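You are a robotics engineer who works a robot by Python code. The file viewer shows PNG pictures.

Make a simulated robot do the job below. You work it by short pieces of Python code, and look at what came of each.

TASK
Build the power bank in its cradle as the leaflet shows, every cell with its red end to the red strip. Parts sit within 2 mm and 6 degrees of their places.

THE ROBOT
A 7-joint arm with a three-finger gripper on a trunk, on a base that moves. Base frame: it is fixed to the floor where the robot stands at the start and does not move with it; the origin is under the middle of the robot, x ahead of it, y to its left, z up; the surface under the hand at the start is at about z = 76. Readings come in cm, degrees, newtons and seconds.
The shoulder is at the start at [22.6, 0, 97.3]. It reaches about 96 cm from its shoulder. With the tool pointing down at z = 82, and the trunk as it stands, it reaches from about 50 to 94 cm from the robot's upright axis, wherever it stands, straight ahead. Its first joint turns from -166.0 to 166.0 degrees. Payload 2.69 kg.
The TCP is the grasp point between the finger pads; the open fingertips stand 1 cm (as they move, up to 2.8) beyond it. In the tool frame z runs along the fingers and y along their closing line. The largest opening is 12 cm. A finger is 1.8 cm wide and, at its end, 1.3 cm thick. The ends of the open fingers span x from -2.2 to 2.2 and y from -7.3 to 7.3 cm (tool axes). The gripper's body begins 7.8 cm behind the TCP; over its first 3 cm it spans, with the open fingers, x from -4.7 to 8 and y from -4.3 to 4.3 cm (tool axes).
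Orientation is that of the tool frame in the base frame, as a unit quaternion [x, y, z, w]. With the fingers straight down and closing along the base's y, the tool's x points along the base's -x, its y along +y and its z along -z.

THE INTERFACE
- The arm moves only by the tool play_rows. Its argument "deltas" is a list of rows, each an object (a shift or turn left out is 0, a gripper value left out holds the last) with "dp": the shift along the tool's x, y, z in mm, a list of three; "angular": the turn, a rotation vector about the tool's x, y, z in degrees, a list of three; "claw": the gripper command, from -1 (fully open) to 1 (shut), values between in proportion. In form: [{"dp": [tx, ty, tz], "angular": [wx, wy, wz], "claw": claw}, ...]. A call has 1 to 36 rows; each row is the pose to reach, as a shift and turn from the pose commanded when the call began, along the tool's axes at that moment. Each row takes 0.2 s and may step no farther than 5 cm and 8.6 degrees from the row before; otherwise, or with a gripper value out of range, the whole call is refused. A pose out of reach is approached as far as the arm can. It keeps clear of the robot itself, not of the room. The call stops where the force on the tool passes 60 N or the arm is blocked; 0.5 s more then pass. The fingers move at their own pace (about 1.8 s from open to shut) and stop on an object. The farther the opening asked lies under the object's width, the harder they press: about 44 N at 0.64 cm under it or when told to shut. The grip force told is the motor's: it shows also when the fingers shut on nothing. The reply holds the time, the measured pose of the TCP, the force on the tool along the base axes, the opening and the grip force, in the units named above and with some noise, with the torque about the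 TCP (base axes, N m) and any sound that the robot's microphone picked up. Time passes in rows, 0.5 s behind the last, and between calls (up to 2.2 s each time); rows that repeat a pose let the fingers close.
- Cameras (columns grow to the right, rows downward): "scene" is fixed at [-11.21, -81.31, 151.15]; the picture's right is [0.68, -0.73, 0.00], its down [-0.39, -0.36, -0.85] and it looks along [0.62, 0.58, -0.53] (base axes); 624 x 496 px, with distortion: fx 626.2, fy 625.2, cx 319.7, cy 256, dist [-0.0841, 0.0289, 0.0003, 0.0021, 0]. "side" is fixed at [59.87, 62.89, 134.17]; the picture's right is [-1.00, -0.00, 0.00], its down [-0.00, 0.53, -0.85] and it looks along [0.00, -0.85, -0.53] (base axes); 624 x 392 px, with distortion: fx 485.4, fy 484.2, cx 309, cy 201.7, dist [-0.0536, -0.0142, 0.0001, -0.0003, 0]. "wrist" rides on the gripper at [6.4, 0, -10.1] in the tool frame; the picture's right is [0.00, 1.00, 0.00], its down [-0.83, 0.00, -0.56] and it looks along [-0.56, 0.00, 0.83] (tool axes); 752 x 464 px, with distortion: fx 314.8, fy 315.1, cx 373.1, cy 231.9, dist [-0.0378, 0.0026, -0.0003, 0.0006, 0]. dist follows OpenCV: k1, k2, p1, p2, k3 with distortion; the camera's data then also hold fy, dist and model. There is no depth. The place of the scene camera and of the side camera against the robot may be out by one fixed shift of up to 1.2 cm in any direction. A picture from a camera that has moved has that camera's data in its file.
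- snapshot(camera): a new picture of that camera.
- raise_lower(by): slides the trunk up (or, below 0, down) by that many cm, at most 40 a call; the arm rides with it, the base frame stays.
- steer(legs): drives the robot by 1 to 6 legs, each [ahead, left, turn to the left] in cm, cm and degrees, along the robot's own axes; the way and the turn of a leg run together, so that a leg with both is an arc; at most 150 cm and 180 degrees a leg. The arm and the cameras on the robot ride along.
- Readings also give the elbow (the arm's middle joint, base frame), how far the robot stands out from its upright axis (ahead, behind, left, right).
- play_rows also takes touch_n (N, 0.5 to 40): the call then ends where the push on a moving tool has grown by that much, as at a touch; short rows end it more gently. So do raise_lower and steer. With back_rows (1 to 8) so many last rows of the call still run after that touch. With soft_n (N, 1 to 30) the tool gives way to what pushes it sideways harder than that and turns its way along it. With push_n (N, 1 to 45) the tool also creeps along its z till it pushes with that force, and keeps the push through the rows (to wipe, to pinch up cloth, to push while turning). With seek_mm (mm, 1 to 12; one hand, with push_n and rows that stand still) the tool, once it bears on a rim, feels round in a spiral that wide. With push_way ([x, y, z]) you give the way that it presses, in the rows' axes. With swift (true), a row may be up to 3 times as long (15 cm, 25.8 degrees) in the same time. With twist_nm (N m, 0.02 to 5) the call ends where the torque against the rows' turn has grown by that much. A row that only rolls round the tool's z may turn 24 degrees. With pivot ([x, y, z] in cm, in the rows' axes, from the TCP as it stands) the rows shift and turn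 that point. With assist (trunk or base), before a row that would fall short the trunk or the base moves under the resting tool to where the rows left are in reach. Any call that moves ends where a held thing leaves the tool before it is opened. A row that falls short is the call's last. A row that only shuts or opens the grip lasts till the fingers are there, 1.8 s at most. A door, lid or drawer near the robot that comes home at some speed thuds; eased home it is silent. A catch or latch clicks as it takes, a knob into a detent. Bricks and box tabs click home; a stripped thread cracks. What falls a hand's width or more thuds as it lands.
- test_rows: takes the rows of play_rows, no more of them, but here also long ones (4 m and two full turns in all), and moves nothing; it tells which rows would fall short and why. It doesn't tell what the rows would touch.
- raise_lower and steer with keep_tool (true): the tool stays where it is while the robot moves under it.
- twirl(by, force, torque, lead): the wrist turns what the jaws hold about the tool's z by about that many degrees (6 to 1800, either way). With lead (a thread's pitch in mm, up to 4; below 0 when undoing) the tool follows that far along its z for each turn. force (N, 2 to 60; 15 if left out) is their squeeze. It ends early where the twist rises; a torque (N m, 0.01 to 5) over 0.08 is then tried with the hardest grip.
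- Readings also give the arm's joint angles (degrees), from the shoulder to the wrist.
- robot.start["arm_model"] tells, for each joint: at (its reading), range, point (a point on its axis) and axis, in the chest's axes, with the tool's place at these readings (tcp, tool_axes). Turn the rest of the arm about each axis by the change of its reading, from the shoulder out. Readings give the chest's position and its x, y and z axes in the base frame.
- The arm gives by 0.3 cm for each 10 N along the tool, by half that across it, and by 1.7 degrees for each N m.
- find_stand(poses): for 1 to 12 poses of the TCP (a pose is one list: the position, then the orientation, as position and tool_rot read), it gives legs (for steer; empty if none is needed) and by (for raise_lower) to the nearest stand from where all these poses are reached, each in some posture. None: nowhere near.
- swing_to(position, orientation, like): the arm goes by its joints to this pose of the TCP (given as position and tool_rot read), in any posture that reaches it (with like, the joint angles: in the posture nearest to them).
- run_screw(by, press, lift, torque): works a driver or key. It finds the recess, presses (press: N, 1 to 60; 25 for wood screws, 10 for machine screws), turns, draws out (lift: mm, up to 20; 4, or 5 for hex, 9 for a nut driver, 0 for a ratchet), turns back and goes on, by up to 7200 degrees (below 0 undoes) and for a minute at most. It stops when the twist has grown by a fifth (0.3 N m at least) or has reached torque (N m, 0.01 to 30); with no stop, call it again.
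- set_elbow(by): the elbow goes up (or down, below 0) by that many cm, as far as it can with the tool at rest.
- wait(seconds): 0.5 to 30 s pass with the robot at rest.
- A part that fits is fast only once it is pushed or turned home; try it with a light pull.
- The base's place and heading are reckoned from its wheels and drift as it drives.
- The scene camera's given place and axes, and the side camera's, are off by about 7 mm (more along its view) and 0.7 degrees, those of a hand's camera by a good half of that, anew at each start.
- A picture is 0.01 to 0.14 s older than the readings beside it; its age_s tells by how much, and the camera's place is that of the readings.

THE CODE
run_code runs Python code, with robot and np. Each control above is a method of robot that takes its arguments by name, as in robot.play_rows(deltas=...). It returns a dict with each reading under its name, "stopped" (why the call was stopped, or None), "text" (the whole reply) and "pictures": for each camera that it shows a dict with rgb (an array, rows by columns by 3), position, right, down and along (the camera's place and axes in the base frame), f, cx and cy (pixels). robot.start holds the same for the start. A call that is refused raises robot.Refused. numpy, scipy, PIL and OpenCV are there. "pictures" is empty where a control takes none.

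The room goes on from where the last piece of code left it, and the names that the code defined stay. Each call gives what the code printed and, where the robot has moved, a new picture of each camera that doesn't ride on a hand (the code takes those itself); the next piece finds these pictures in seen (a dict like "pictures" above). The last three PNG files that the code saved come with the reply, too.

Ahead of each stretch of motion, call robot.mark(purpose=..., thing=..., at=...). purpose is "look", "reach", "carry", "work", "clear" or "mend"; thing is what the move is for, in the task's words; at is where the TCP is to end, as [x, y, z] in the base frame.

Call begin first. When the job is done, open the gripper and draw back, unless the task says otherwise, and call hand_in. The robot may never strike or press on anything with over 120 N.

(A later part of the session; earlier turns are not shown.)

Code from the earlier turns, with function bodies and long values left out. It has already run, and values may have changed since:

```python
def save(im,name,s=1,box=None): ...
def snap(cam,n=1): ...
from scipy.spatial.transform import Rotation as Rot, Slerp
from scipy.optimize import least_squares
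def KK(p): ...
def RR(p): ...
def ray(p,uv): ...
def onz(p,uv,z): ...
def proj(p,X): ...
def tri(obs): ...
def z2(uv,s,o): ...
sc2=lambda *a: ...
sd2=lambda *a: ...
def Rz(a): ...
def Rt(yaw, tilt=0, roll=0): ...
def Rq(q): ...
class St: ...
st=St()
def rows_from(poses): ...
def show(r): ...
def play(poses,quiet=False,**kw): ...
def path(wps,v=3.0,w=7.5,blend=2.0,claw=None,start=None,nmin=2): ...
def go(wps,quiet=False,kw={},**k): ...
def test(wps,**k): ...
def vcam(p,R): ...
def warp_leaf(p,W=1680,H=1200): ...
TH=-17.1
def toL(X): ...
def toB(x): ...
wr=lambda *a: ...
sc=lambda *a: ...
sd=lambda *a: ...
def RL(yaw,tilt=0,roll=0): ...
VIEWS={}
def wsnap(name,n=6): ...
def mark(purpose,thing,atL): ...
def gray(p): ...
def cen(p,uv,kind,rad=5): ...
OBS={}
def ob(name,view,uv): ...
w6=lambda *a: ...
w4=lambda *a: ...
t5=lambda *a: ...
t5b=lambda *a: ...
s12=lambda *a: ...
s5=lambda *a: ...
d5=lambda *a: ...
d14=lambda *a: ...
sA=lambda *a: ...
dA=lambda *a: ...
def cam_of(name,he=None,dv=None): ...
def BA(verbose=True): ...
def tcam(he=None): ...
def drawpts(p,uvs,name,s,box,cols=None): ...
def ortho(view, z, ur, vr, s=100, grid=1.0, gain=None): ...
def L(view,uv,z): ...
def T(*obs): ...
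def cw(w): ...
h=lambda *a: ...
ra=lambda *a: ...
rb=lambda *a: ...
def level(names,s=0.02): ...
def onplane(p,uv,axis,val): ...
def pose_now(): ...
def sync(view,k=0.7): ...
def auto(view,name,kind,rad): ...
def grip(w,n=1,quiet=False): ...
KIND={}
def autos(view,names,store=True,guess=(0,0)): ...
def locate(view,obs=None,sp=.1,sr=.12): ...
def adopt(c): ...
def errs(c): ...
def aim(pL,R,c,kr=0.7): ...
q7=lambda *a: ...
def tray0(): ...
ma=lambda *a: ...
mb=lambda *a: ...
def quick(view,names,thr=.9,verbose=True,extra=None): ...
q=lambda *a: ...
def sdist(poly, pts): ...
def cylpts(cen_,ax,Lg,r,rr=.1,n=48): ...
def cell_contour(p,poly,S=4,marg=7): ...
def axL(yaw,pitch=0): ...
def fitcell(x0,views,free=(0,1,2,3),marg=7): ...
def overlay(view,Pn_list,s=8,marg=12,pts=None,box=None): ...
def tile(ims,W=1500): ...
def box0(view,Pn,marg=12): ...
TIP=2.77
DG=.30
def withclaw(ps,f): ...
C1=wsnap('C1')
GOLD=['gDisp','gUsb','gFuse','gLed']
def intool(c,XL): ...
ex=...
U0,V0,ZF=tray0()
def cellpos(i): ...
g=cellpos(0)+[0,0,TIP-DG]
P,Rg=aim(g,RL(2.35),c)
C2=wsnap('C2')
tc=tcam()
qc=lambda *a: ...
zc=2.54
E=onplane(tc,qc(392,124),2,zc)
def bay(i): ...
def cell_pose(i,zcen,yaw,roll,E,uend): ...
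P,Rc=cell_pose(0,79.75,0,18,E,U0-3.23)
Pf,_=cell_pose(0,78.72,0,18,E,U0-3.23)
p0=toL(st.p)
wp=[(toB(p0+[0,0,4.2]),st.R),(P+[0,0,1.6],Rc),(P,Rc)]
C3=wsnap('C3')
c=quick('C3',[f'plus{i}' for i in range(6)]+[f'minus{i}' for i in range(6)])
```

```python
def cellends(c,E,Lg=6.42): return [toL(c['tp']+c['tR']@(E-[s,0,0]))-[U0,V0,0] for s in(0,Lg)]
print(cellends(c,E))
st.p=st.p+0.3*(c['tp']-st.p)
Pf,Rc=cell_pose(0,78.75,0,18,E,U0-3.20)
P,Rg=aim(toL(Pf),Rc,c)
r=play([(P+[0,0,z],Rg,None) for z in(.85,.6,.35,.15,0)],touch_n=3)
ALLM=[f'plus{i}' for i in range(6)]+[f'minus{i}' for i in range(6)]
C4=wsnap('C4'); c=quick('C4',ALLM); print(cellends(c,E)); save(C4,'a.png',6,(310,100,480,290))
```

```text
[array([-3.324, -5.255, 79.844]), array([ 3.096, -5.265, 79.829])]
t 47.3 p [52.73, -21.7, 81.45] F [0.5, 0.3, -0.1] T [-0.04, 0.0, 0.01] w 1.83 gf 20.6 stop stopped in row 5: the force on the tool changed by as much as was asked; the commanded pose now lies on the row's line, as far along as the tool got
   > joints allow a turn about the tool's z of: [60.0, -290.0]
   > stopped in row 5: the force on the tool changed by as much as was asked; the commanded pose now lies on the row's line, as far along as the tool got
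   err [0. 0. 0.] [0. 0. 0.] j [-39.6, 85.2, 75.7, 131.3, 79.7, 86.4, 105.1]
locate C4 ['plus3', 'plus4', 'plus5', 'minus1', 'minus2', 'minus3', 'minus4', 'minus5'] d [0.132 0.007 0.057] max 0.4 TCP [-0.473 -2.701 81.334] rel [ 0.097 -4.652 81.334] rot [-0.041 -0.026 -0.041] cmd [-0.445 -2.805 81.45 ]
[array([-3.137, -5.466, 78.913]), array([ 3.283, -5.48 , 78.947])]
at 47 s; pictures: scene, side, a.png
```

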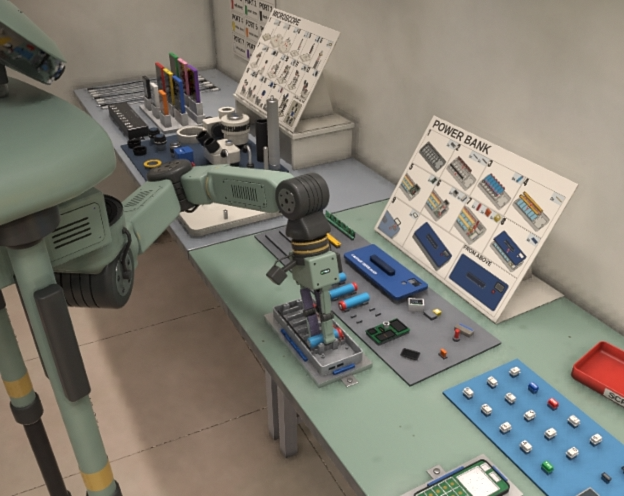

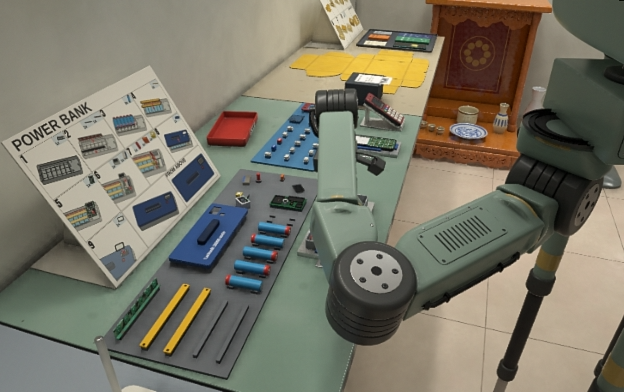

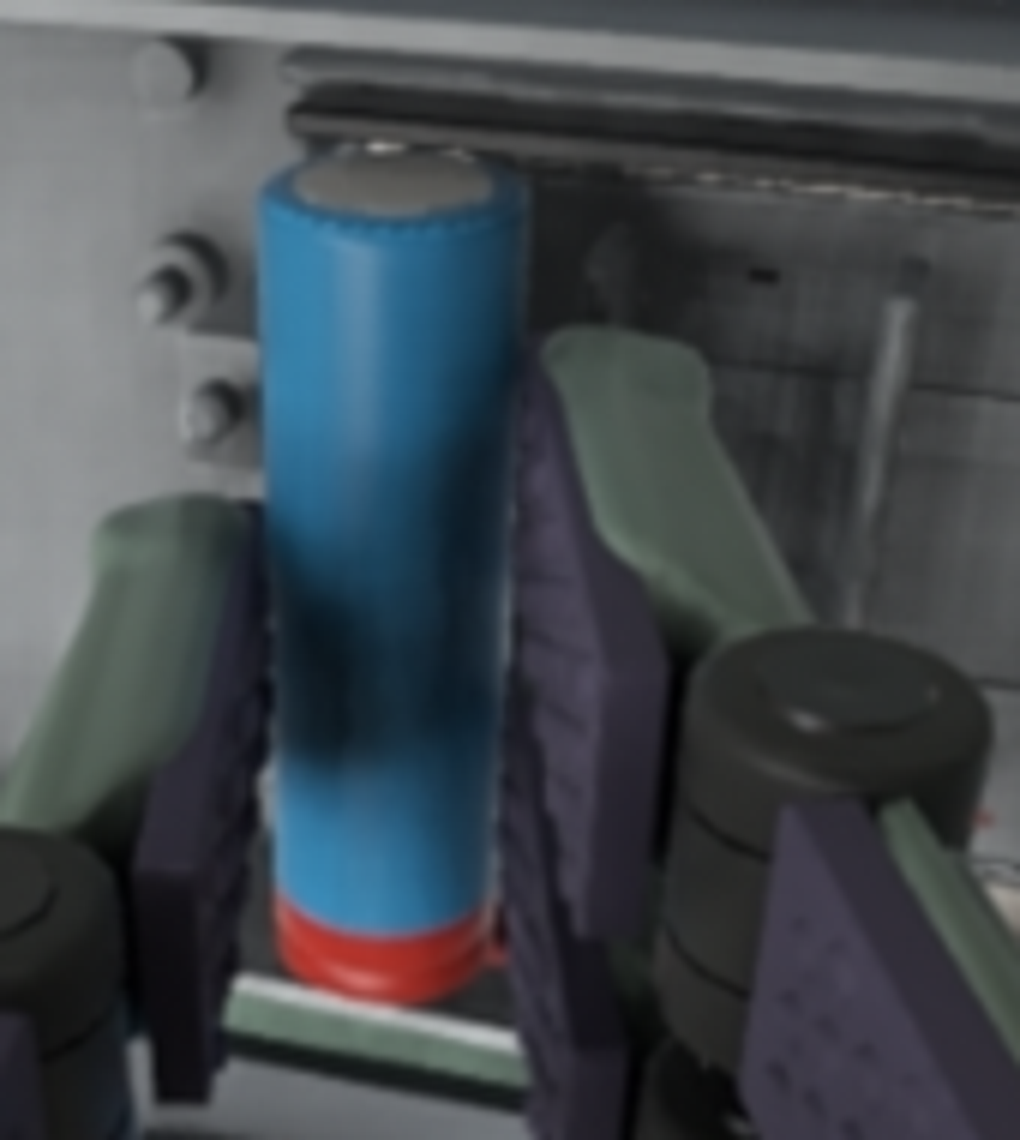

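```python
import re
def play(poses,quiet=False,**kw):
    p_0,R_0=st.p.copy(),st.R.copy()
    r=robot.play_rows(deltas=rows_from(poses),**kw); st.r=r
    m=re.search(r'row (\d+)',r['stopped'] or '')
    if r['stopped'] and m and "row's line" in r['stopped']:
        k=int(m.group(1))-1; a,Ra=(p_0,R_0) if k==0 else poses[k-1][:2]; b,Rb=poses[k][:2]
        t=np.clip((np.array(r['position'])-a)@(b-a)/max((b-a)@(b-a),1e-9),0,1)
        st.p=a+t*(b-a); st.R=Slerp([0,1],Rot.from_matrix([Ra,Rb]))(t).as_matrix()
    elif r['stopped']:
        st.p=np.array(r['position']); st.R=Rq(r['tool_rot'])
    else:
        st.p=np.array(poses[-1][0],float); st.R=poses[-1][1]
    if not quiet:
        print('t',r['time'],'pL',toL(r['position']).round(2),'cmd',toL(st.p).round(2),'F',(np.array(r['force'])@Rz(TH)).round(1),'T',(np.array(r['wrist_torque'])@Rz(TH)).round(2),'w',r['gripper_width'],'gf',r['gripper_force'],'j',r['joint angles'])
        known=('time','position','tool_rot','force','wrist_torque','gripper_','joint angles','elbow','trunk travel','robot x','stands out','chest ','joints allow')
        for l in r['text'].split('\n'):
            if not l.startswith(known): print('   >',l)
    return r
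st.p=P+[0,0,.14]; st.R=Rg
Pf,Rc=cell_pose(0,78.72,0,18,E,U0-3.23)
P,Rg=aim(toL(Pf),Rc,c)
r=play([(P+[0,0,z],Rg,None) for z in(.22,.1,0)],touch_n=4)
C5=wsnap('C5'); c=quick('C5',ALLM); print(cellends(c,E))
```

```text
t 48.7 pL [-0.52 -2.55 81.55] cmd [-0.55 -2.68 81.15] F [0.4 0.7 1.6] T [-0.    0.01 -0.05] w 1.83 gf 21.4 j [-39.6, 85.3, 75.7, 131.3, 79.3, 86.7, 105.0]
   > stopped in row 3: the force on the tool changed by as much as was asked; the commanded pose now lies on the row's line, as far along as the tool got
locate C5 ['plus3', 'plus4', 'plus5', 'minus1', 'minus2', 'minus3', 'minus4', 'minus5'] d [ 0.11   0.078 -0.039] max 0.7 TCP [-0.599 -2.624 81.335] rel [-0.029 -4.574 81.335] rot [ 0.324 -0.025 -0.184] cmd [-0.547 -2.679 81.154]
[array([-3.279, -5.38 , 78.933]), array([ 3.141, -5.386, 78.92 ])]
at 49 s; pictures: scene, side
```

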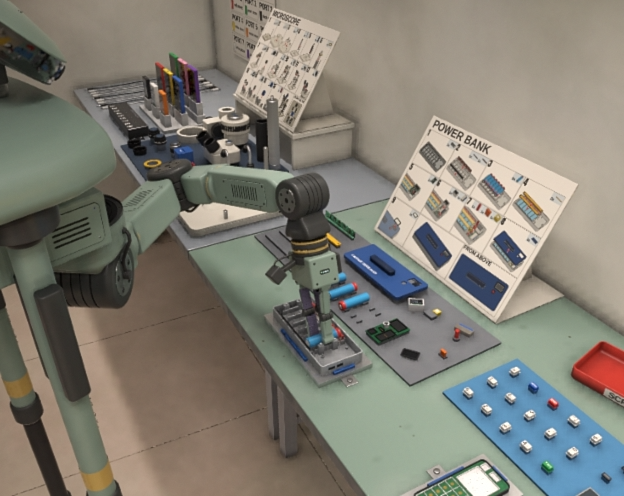

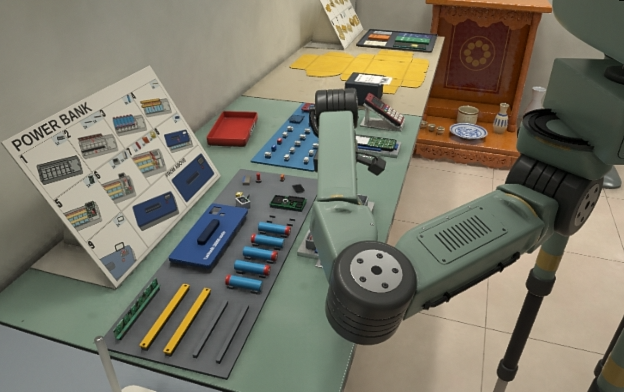

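```python
save(C5,'a.png',6,(310,100,480,290))
S2=snap('scene',8); save(S2,'b.png',16,(290,300,365,365))
print('rim',T(('M1',ma(640,1465)),('C3',h(572,484))))
for z in(78.9,79.0,79.1): print(z,L('M1',ma(900,1470),z)-[U0,V0,0],L('M1',ma(900,352),z)-[U0,V0,0],L('B7',z2((790,50),4.5,(220,0)),z)-[U0,V0,0],L('R7',z2((108,50),4.5,(330,0)),z)-[U0,V0,0])
```

```text
rim (array([ 1.45, -7.33, 81.31]), np.float64(0.4))
78.9 [ 4.092 -9.371 78.9  ] [-4.107 -6.923 78.9  ] [-4.073 -7.368 78.9  ] [ 4.096 -7.404 78.9  ]
79.0 [ 4.005 -9.298 79.   ] [-4.13  -6.869 79.   ] [-4.068 -7.365 79.   ] [ 4.091 -7.4   79.   ]
79.1 [ 3.918 -9.225 79.1  ] [-4.152 -6.815 79.1  ] [-4.063 -7.362 79.1  ] [ 4.085 -7.396 79.1  ]
at 49 s; pictures: a.png, b.png
```

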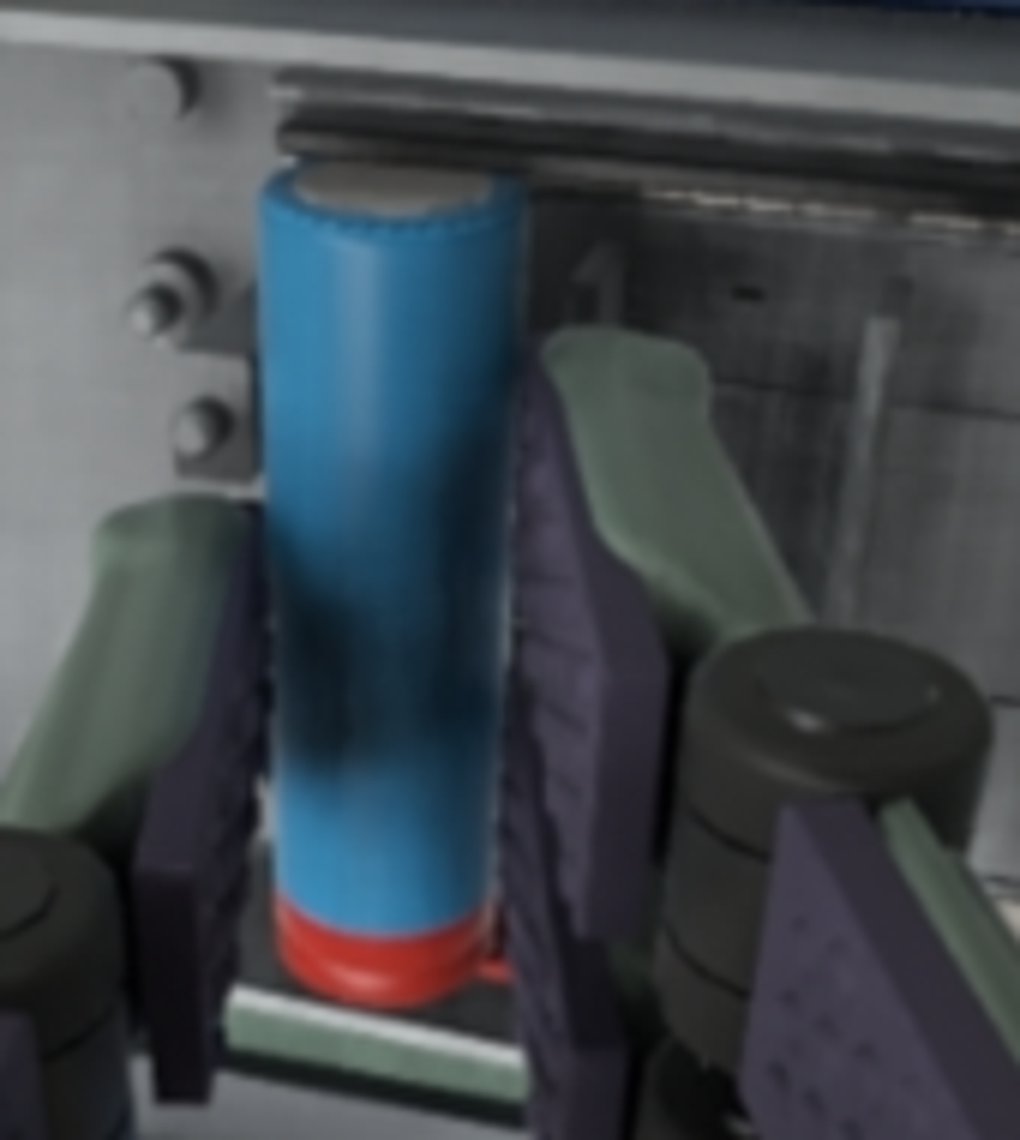

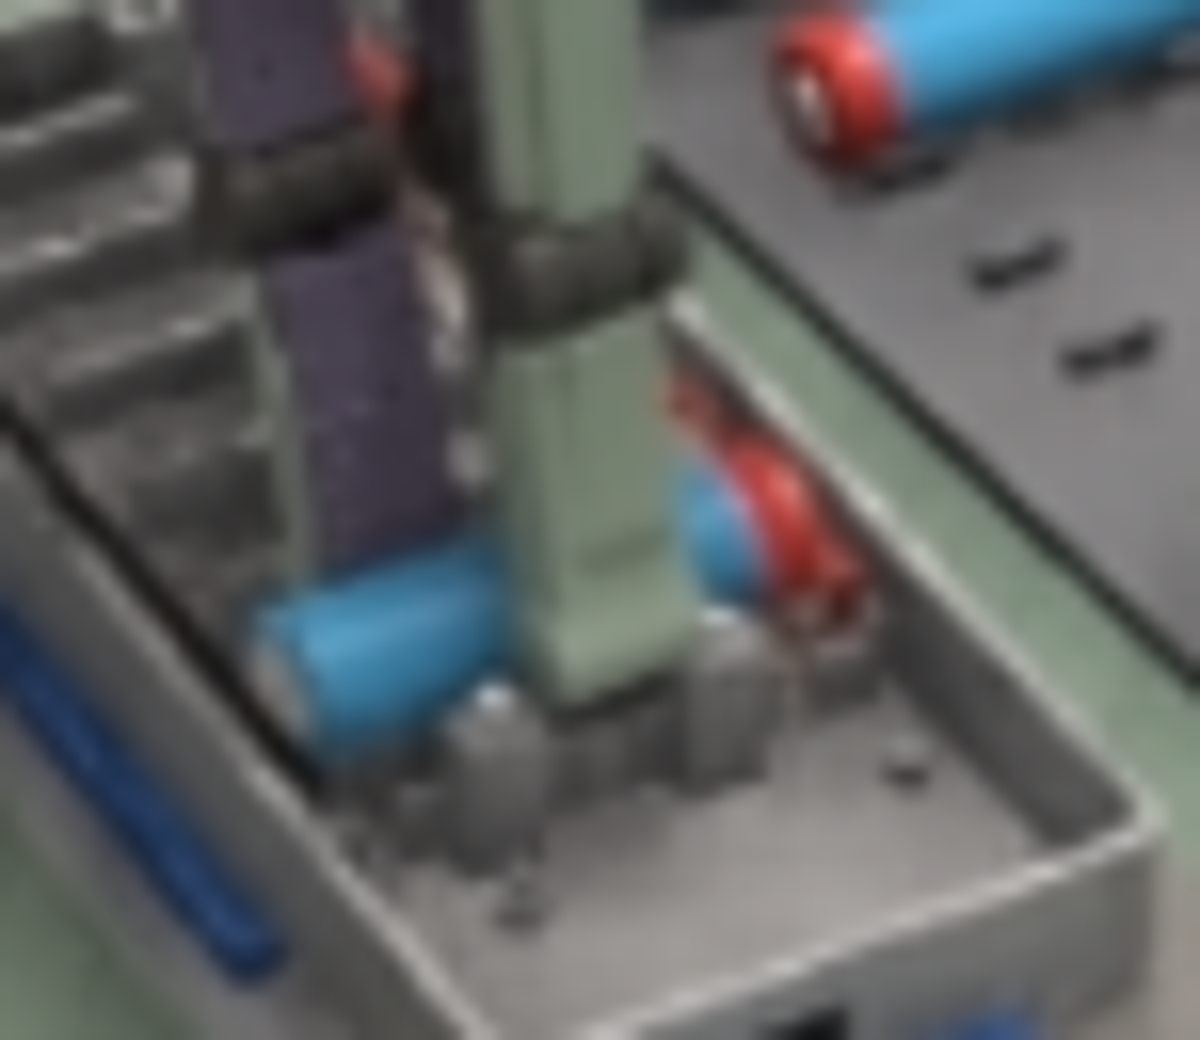

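```python
mark('clear','cell',toL(st.p))
P=st.p+[0,0,.2]+(toB([.03,0,0])-toB([0,0,0]))
r=play([(P,st.R,None),(P,st.R,cw(2.35))])
C6=wsnap('C6'); c=quick('C6',ALLM)
save(overlay('C6',[cylpts(toB([U0,bay(0),77.85]),axL(0),6.42,.91,.12)],6,box=(310,100,480,290)),'a.png')
```

```text
t 49.3 pL [-0.39 -2.59 81.52] cmd [-0.52 -2.68 81.35] F [ 0.6 -0.6  0.7] T [-0.03 -0.05  0.02] w 2.34 gf 0.1 j [-39.5, 85.4, 75.5, 131.1, 79.1, 86.8, 105.0]
locate C6 ['plus3', 'plus4', 'plus5', 'minus1', 'minus2', 'minus3', 'minus4', 'minus5'] d [ 0.138  0.015 -0.098] max 0.5 TCP [-0.558 -2.603 81.484] rel [ 0.012 -4.553 81.484] rot [ 0.307 -0.004 -0.249] cmd [-0.517 -2.679 81.354]
at 49 s; pictures: scene, side, a.png
```

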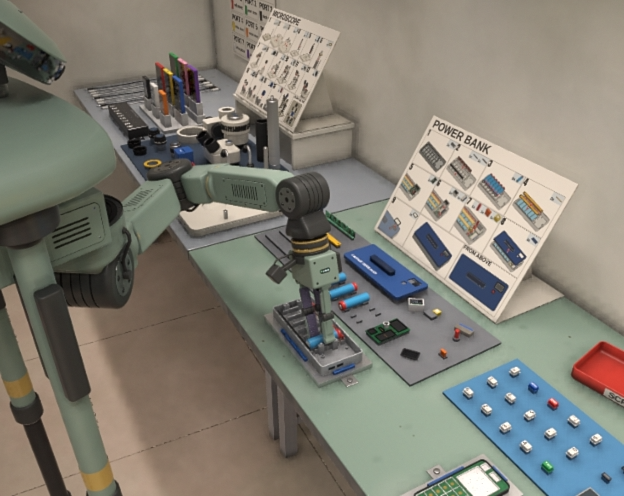

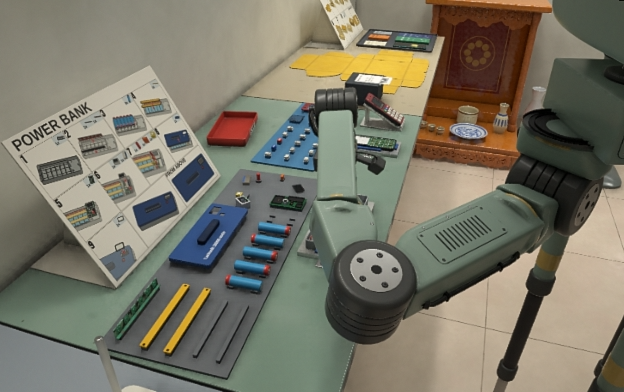

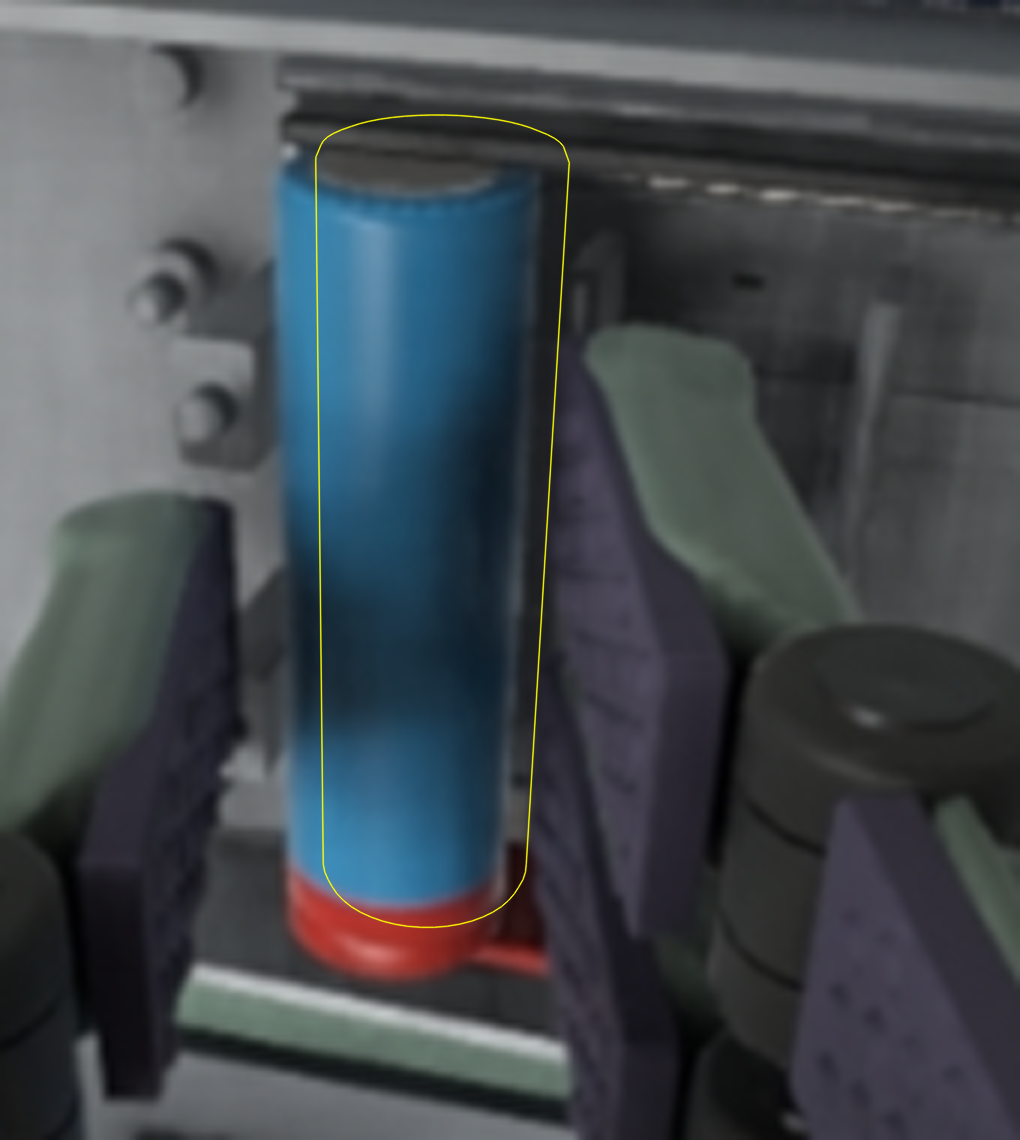

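```python
ims=[]
for z,dv in((78.7,0),(78.5,-.05),(78.3,-.1)):
    ims.append(overlay('C6',[cylpts(toB([U0-.05,bay(0)+dv,z]),axL(0),6.42,.91,.12)],6,box=(340,110,420,280)))
save(tile(ims),'a.png')
S3=snap('scene',8); save(np.hstack([S2['rgb'][320:360,300:350],S3['rgb'][320:360,300:350]]),'b.png',15)
```

```text
at 49 s; pictures: a.png, b.png
```

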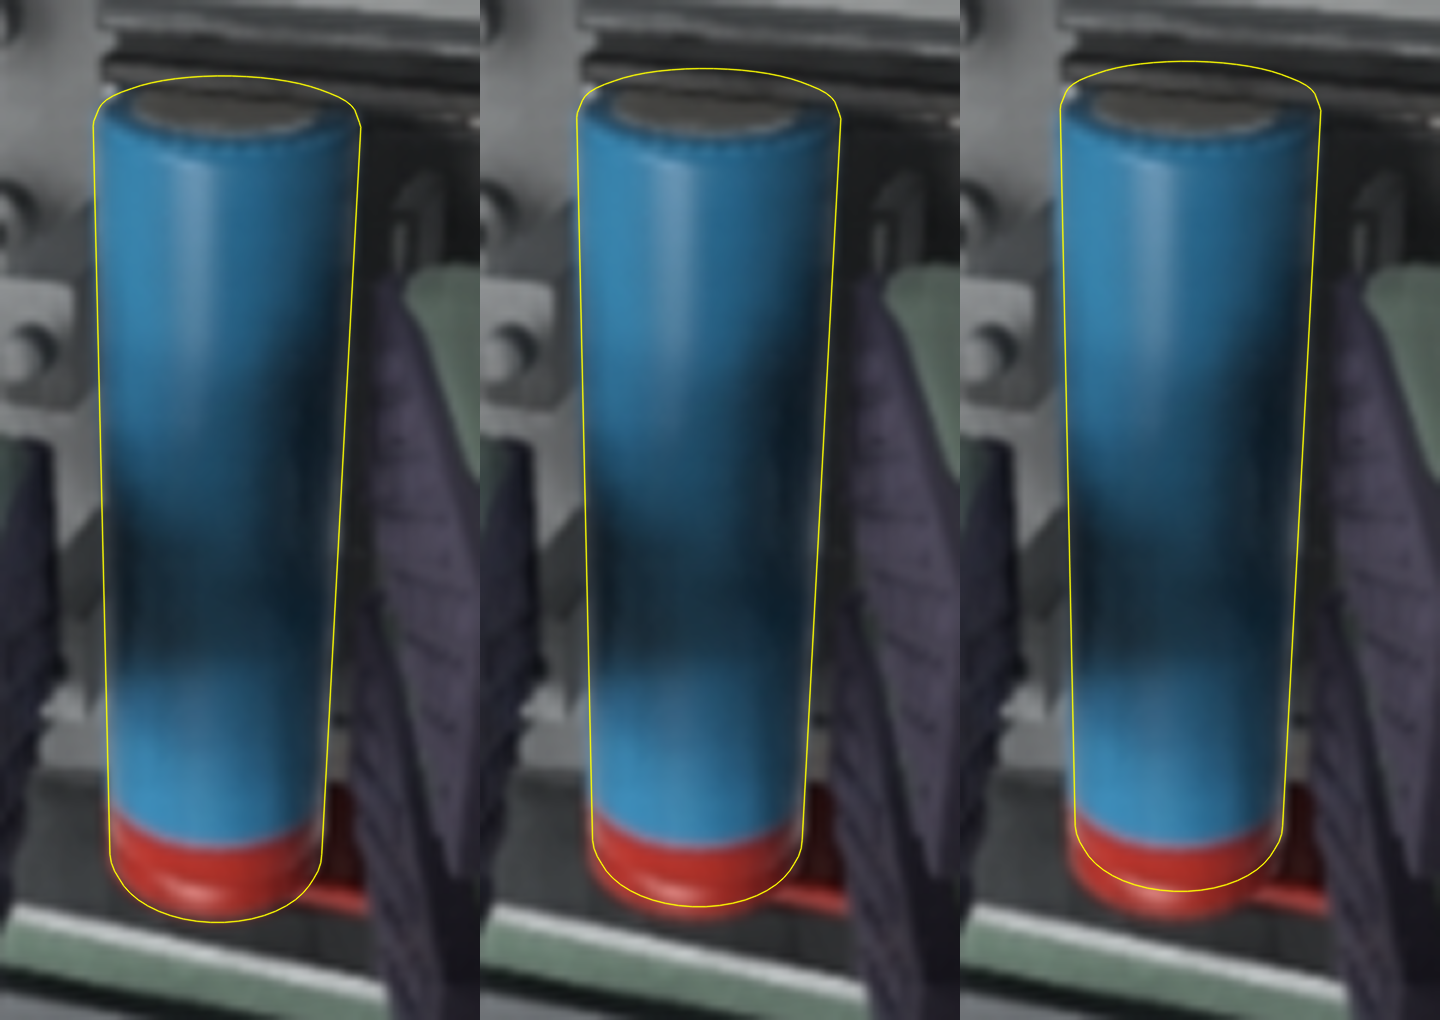

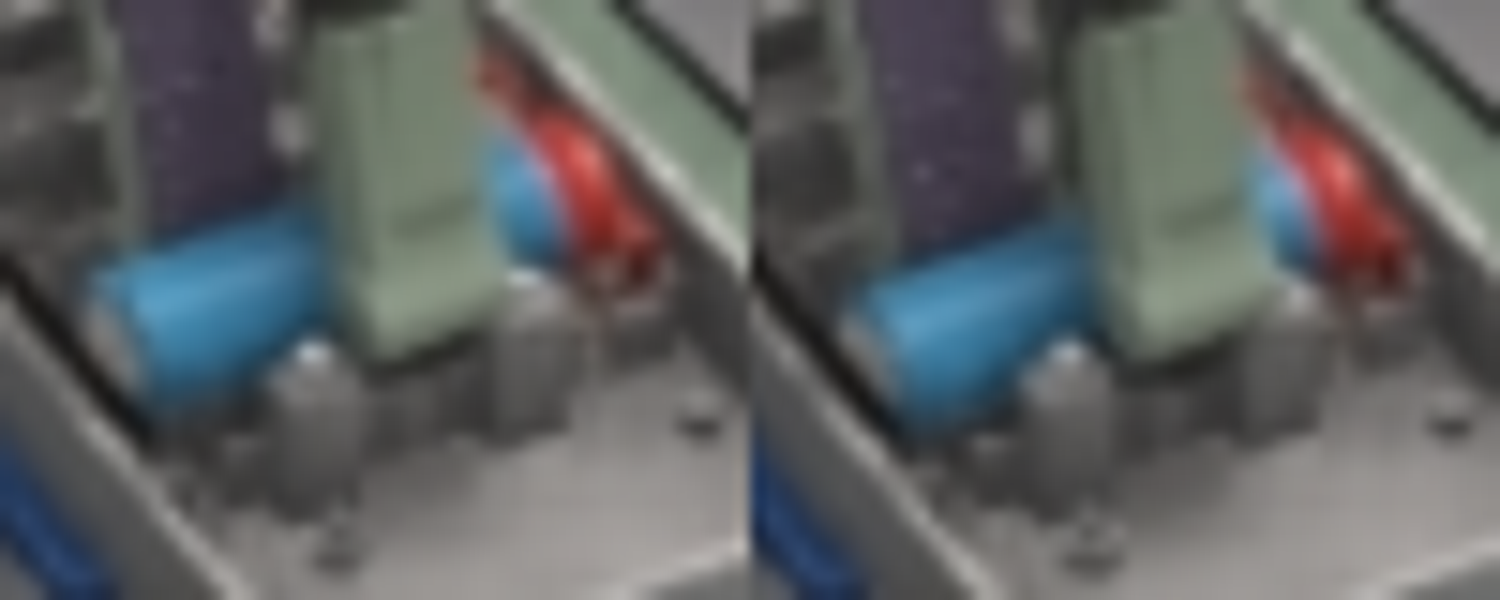

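```python
def dL(*a): return Rz(TH)@np.array(a,float)
e_=c['tp']-st.p
top=toB([U0,bay(0)+1.82,82.95])-e_*.7
mark('work','cell',[U0,bay(0)+1.82,81.8])
r=go([(st.p-st.R[:,2]*1.1,st.R),(top,RL(0))],v=.8,w=6,blend=.3)
r=play([(top-[0,0,z],RL(0),None) for z in(.3,.5,.7,.9,1.1,1.25,1.4)],touch_n=12)
C7=wsnap('C7'); c=quick('C7',ALLM)
save(overlay('C7',[cylpts(toB([U0,bay(0),77.85]),axL(0),6.42,.91,.12)],6,box=(270,100,480,290)),'a.png')
```

```text
t 50.9 pL [-0.39 -1.56 83.3 ] cmd [-0.54 -1.66 82.86] F [-0.4  0.3  0.1] T [-0.03  0.01  0.  ] w 2.34 gf 0.0 j [-30.8, 97.0, 76.8, 127.9, 76.6, 96.0, 98.6]
t 52.7 pL [-0.51 -1.64 82.04] cmd [-0.54 -1.66 81.46] F [-0.3 -1.8  6.6] T [-0.17 -0.01  0.03] w 2.34 gf 0.4 j [-31.1, 96.0, 78.3, 128.6, 78.3, 94.9, 98.6]
   > heard: snap
locate C7 ['plus1', 'plus4', 'plus5', 'minus1', 'minus2', 'minus3', 'minus4', 'minus5'] d [ 0.041 -0.192  0.007] max 0.2 TCP [-0.578 -1.661 81.925] rel [-0.008 -3.611 81.925] rot [-0.402 -0.369 -0.026] cmd [-0.541 -1.658 81.459]
at 53 s; pictures: scene, side, a.png
```

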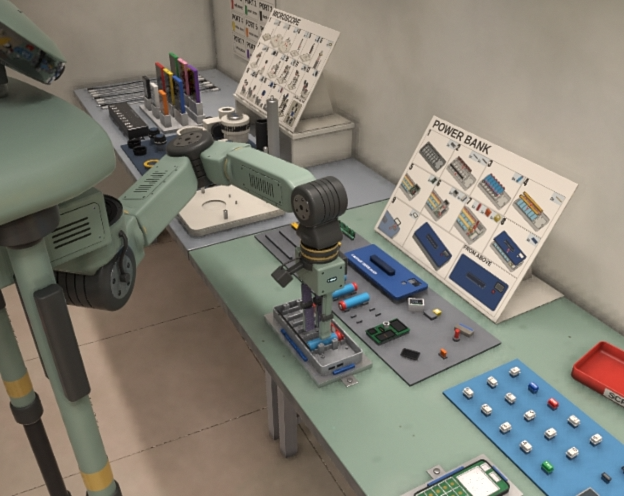

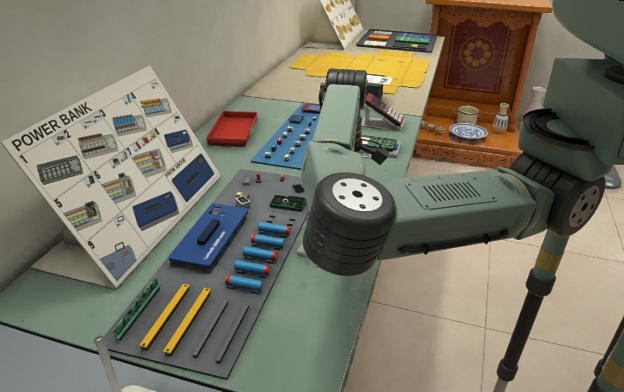

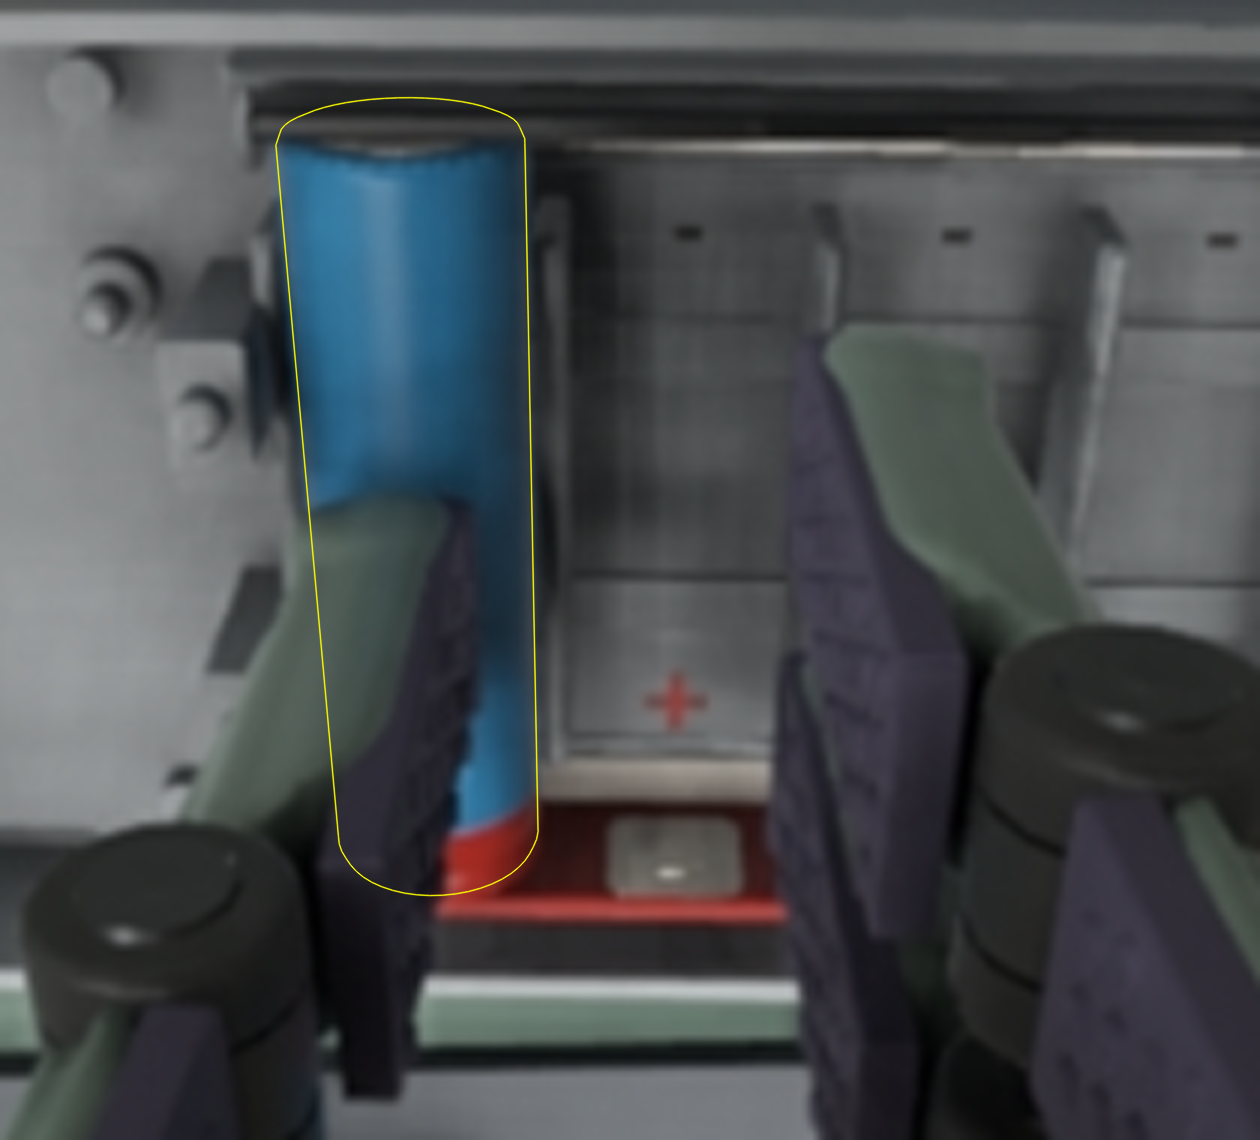

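```python
st.p=st.p+np.array([0,0,.3])
tc=tcam(); print('red edge',onplane(tc,qc(385,873),2,2.54-.915))
def meas(view):
    v=VIEWS[view]; pm=(v['tp']+np.array(st.r['position']))/2; return pm
def reach_cell(i,yaw,via=None):
    p0=toL(st.p); g=cellpos(i)+[0,0,2.52]; Rg=RL(yaw+2.35)
    mark('reach','cell',g)
    ps=path([(toB([p0[0],p0[1],83.6]),st.R),(toB(g+[0,0,3.9]),Rg),(toB(g+[0,0,1]),Rg),(toB(g),Rg)],v=1.8,blend=1.0,claw=cw(3.0))
    return play(ps)
def cell_in_tool(view,red_near):
    """cell centre (x,y,z) and yaw in the tool frame from its outline"""
    V=VIEWS[view]; im=V['rgb'].astype(float); tc=tcam()
    red=im[...,0]-im[...,2]
    # red/blue border and far end along the cell's top line
    ch=np.maximum(im[...,2]-im[...,0],red)
    def edges(row):
        a=ch[row-1:row+2].mean(0); c0=int(round(proj(tc,np.array([0,0,2.5]))[0])); th=.35*np.median(a[c0-10:c0+10]); l=c0;r_=c0
        while a[l]>th and l>c0-45: l-=1
        while a[r_]>th and r_<c0+45: r_+=1
        return l+(th-a[l])/(a[l+1]-a[l]), r_-(th-a[r_])/(a[r_-1]-a[r_])
    out=[]
    for row in(146,246):
        l,r_=edges(row); out.append(onplane(tc,np.array([(l+r_)/2,row]),2,2.5))
    y=np.interp(0,[out[1][0],out[0][0]],[out[1][1],out[0][1]]); yw=np.degrees(np.arctan2(out[0][1]-out[1][1],out[0][0]-out[1][0]))
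    col=int(round(proj(tc,np.array([2.4 if red_near else -2.4,y,1.6]))[0])); a=red[:,col-2:col+3].mean(1)
    lo,hi=(135,185) if red_near else (235,272)
    k=[j for j in range(lo,hi) if (a[j]>0>=a[j+1] if red_near else a[j]<=0<a[j+1])][0]; rb=k+a[k]/(a[k]-a[k+1])
    col2=int(round(proj(tc,np.array([-3.1,y,1.7]))[0])); b=ch[:,col2-2:col2+3].mean(1); top=b[255:275].max(); th=.5*top
    k=[j for j in range(280,250,-1) if b[j]>th][0]; fe=k+(b[k]-th)/(b[k]-b[k+1])
    return dict(y=y,yaw=yw,rb=np.array([col,rb]),fe=np.array([col2,fe]))
for v in('C1','C2','C3'): 
    m=cell_in_tool(v,False); print(v,m,onplane(tc,m['rb'],2,1.625),onplane(tc,m['fe'],2,1.7))
r=reach_cell(2,0); V=wsnap('E1'); print(cell_in_tool('E1',False),toL(meas('E1'))); save(V,'a.png',6,(310,110,440,290))
```

```text
red edge [-2.301 -0.021  1.625]
C1 {'y': np.float64(-0.23435309494733098), 'yaw': np.float64(-0.15926198416069412), 'rb': array([369.   , 256.773]), 'fe': array([369.   , 268.513])} [-2.405 -0.244  1.625] [-3.191 -0.244  1.7  ]
C2 {'y': np.float64(-0.05969873597830278), 'yaw': np.float64(0.0846739780203219), 'rb': array([373.   , 255.197]), 'fe': array([373.   , 266.729])} [-2.309 -0.057  1.625] [-3.075 -0.05   1.7  ]
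C3 {'y': np.float64(-0.07828971738112192), 'yaw': np.float64(-0.14562473028153672), 'rb': array([373.  , 255.31]), 'fe': array([372.   , 266.701])} [-2.315 -0.057  1.625] [-3.074 -0.099  1.7  ]
t 55.9 pL [11.12  9.64 79.77] cmd [11.04  9.55 79.7 ] F [-0.3  0.  -1. ] T [-0.02 -0.02  0.02] w 3.01 gf 0.0 j [-38.3, 92.8, 82.7, 109.7, 84.9, 96.3, 122.8]
{'y': np.float64(-0.057531289379722586), 'yaw': np.float64(0.287137300142024), 'rb': array([373.   , 257.487]), 'fe': array([373.   , 268.934])} [11.078  9.624 79.647]
at 56 s; pictures: scene, side, a.png
```

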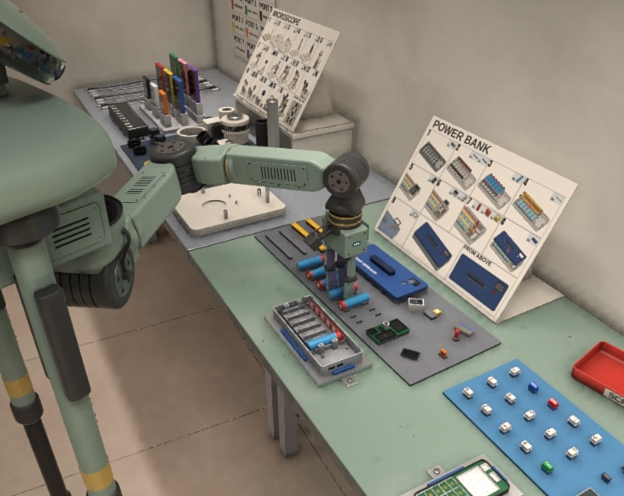

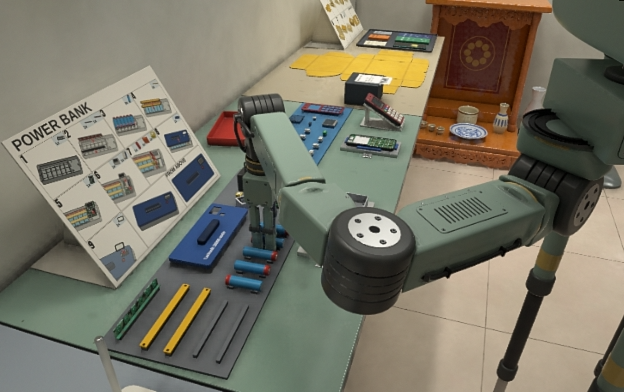

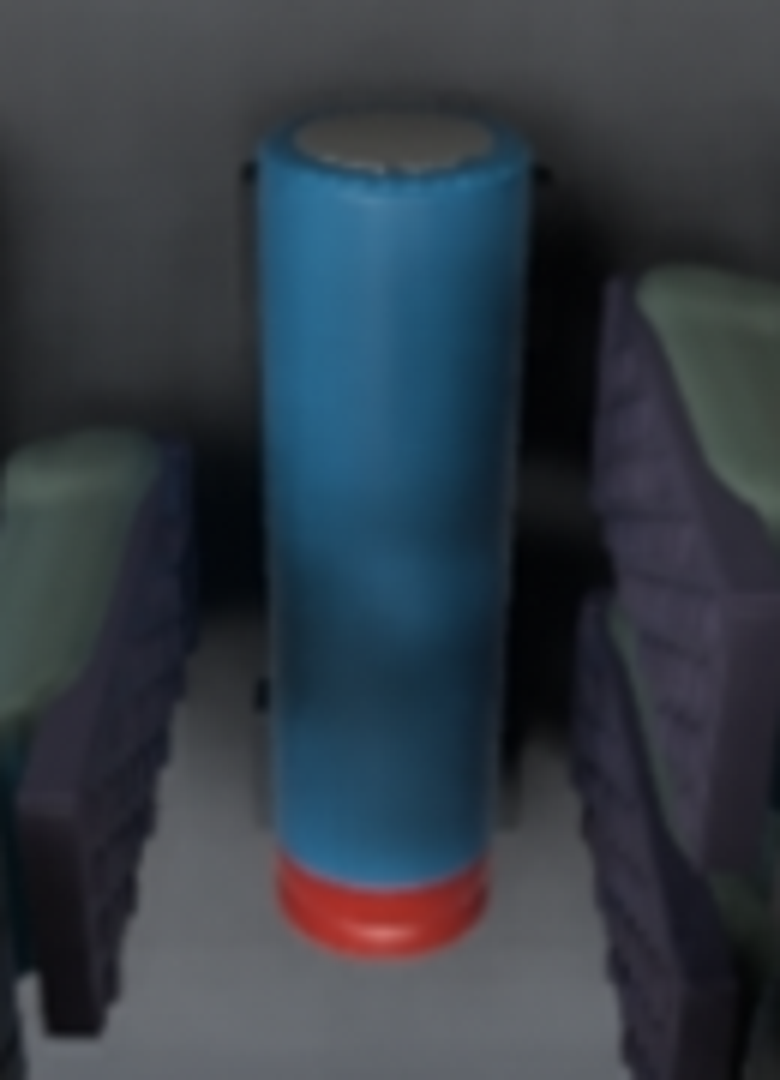

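```python
def near_edge(view):
    im=VIEWS[view]['rgb'].astype(float); a=(im[...,2]-im[...,0])[:,373:379].mean(1)
    th=.5*np.median(a[150:158]); k=[j for j in range(156,120,-1) if a[j]<th][0]; return np.array([375.5,k+(th-a[k])/(a[k+1]-a[k])])
X_ne=onplane(tc,near_edge('C2'),2,2.54-.75)[0]; print(near_edge('C2'),near_edge('C3'),X_ne)
# offsets of the picture marks from the body's centre (body 6.40 long)
xc0=3.245-3.2
def solve_cell(view,red_near):
    m=cell_in_tool(view,red_near); tc=tcam()
    if red_near: ob_=[(m['rb'],2.309+xc0,-.915),(m['fe'],-3.075-xc0-.03,-.84)]
    else: ob_=[(near_edge(view),X_ne-xc0,-.75),(m['rb'],-2.309-xc0,-.915),(m['fe'],-3.075-xc0,-.84)]
    f=lambda q_:np.r_[[(proj(tc,np.array([q_[0]+dx,0,q_[1]+dz]))[1]-uv[1])/.3 for uv,dx,dz in ob_],(q_[1]-2.52)/.1]
    s=least_squares(f,[0,2.5]); return np.array([s.x[0],m['y'],s.x[1]])
for v in('C1','C2','C3','E1'): print(v,solve_cell(v,False))
def close_cell(view,red_near):
    m=solve_cell(view,red_near); dy=m[1]+.05; dz=m[2]-2.55
    P=st.p+st.R@np.array([0,dy if abs(dy)>.08 else 0,dz if abs(dz)>.08 else 0])
    return play([(P,st.R,cw(2.3)),(P,st.R,cw(1.4)),(P,st.R,cw(1.4))])
def cpose(i,zcen,yaw,roll,m):
    R=RL(yaw,0,roll); return toB([U0+UC,bay(i),zcen])-R@np.array([m[0],0,m[2]]),R
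UC=-0.015
def carry_cell(i,yaw,roll,m,zc=79.85,zf=78.95):
    P,Rc=cpose(i,zc,yaw,roll,m); p0=toL(st.p)
    mark('carry','cell',toL(cpose(i,zf,yaw,roll,m)[0]))
    return go([(toB(p0+[0,0,2]),st.R),(toB(p0+[0,0,4.3]),st.R),(P+[0,0,1.6],Rc),(P,Rc)],v=1.8,blend=1.2,w=8.2)
def cends(c,m): return [toL(c['tp']+c['tR']@np.array([m[0]+s,0,m[2]]))-[U0,V0,0] for s in(3.2,-3.2)]
r=close_cell('E1',False); V=wsnap('E2'); m=solve_cell('E2',False); print(m); assert 1.7<r['gripper_width']<1.95
r=carry_cell(1,0,15,m)
V=wsnap('E3'); c=quick('E3',ALLM); m=solve_cell('E3',False); print(m,cends(c,m),bay(1)-V0); save(V,'a.png',4,(200,80,600,300))
```

```text
[375.5   135.944] [375.5   135.892] 3.2444668272046173
C1 [ 0.044 -0.234  2.42 ]
C2 [ 0.046 -0.06   2.539]
C3 [ 0.05  -0.078  2.532]
E1 [-0.032 -0.058  2.469]
t 57.3 pL [11.1   9.65 79.8 ] cmd [11.04  9.55 79.78] F [-1.2  0.1  0.7] T [ 0.05  0.06 -0.02] w 1.85 gf 23.1 j [-38.6, 92.8, 82.5, 110.1, 85.1, 96.0, 122.8]
   > mean force: [-0.08, -0.02, 0.09]
[-0.049 -0.042  2.52 ]
t 60.5 pL [-0.68 -0.63 82.33] cmd [-0.63 -0.62 82.28] F [-0.4  0.1 -0.8] T [ 0.01  0.   -0.02] w 1.85 gf 23.2 j [-41.3, 87.1, 74.8, 131.4, 77.9, 88.9, 105.8]
locate E3 ['plus4', 'plus5', 'minus0', 'minus2', 'minus3', 'minus4', 'minus5'] d [ 0.195 -0.029  0.012] max 0.5 TCP [-0.747 -0.602 82.262] rel [-0.178 -2.552 82.262] rot [-0.151  0.093  0.233] cmd [-0.634 -0.623 82.284]
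[-0.046 -0.072  2.514] [array([-3.333, -3.222, 79.84 ]), array([ 3.067, -3.196, 79.83 ])] -3.2249999999999996
at 61 s; pictures: scene, side, a.png
```

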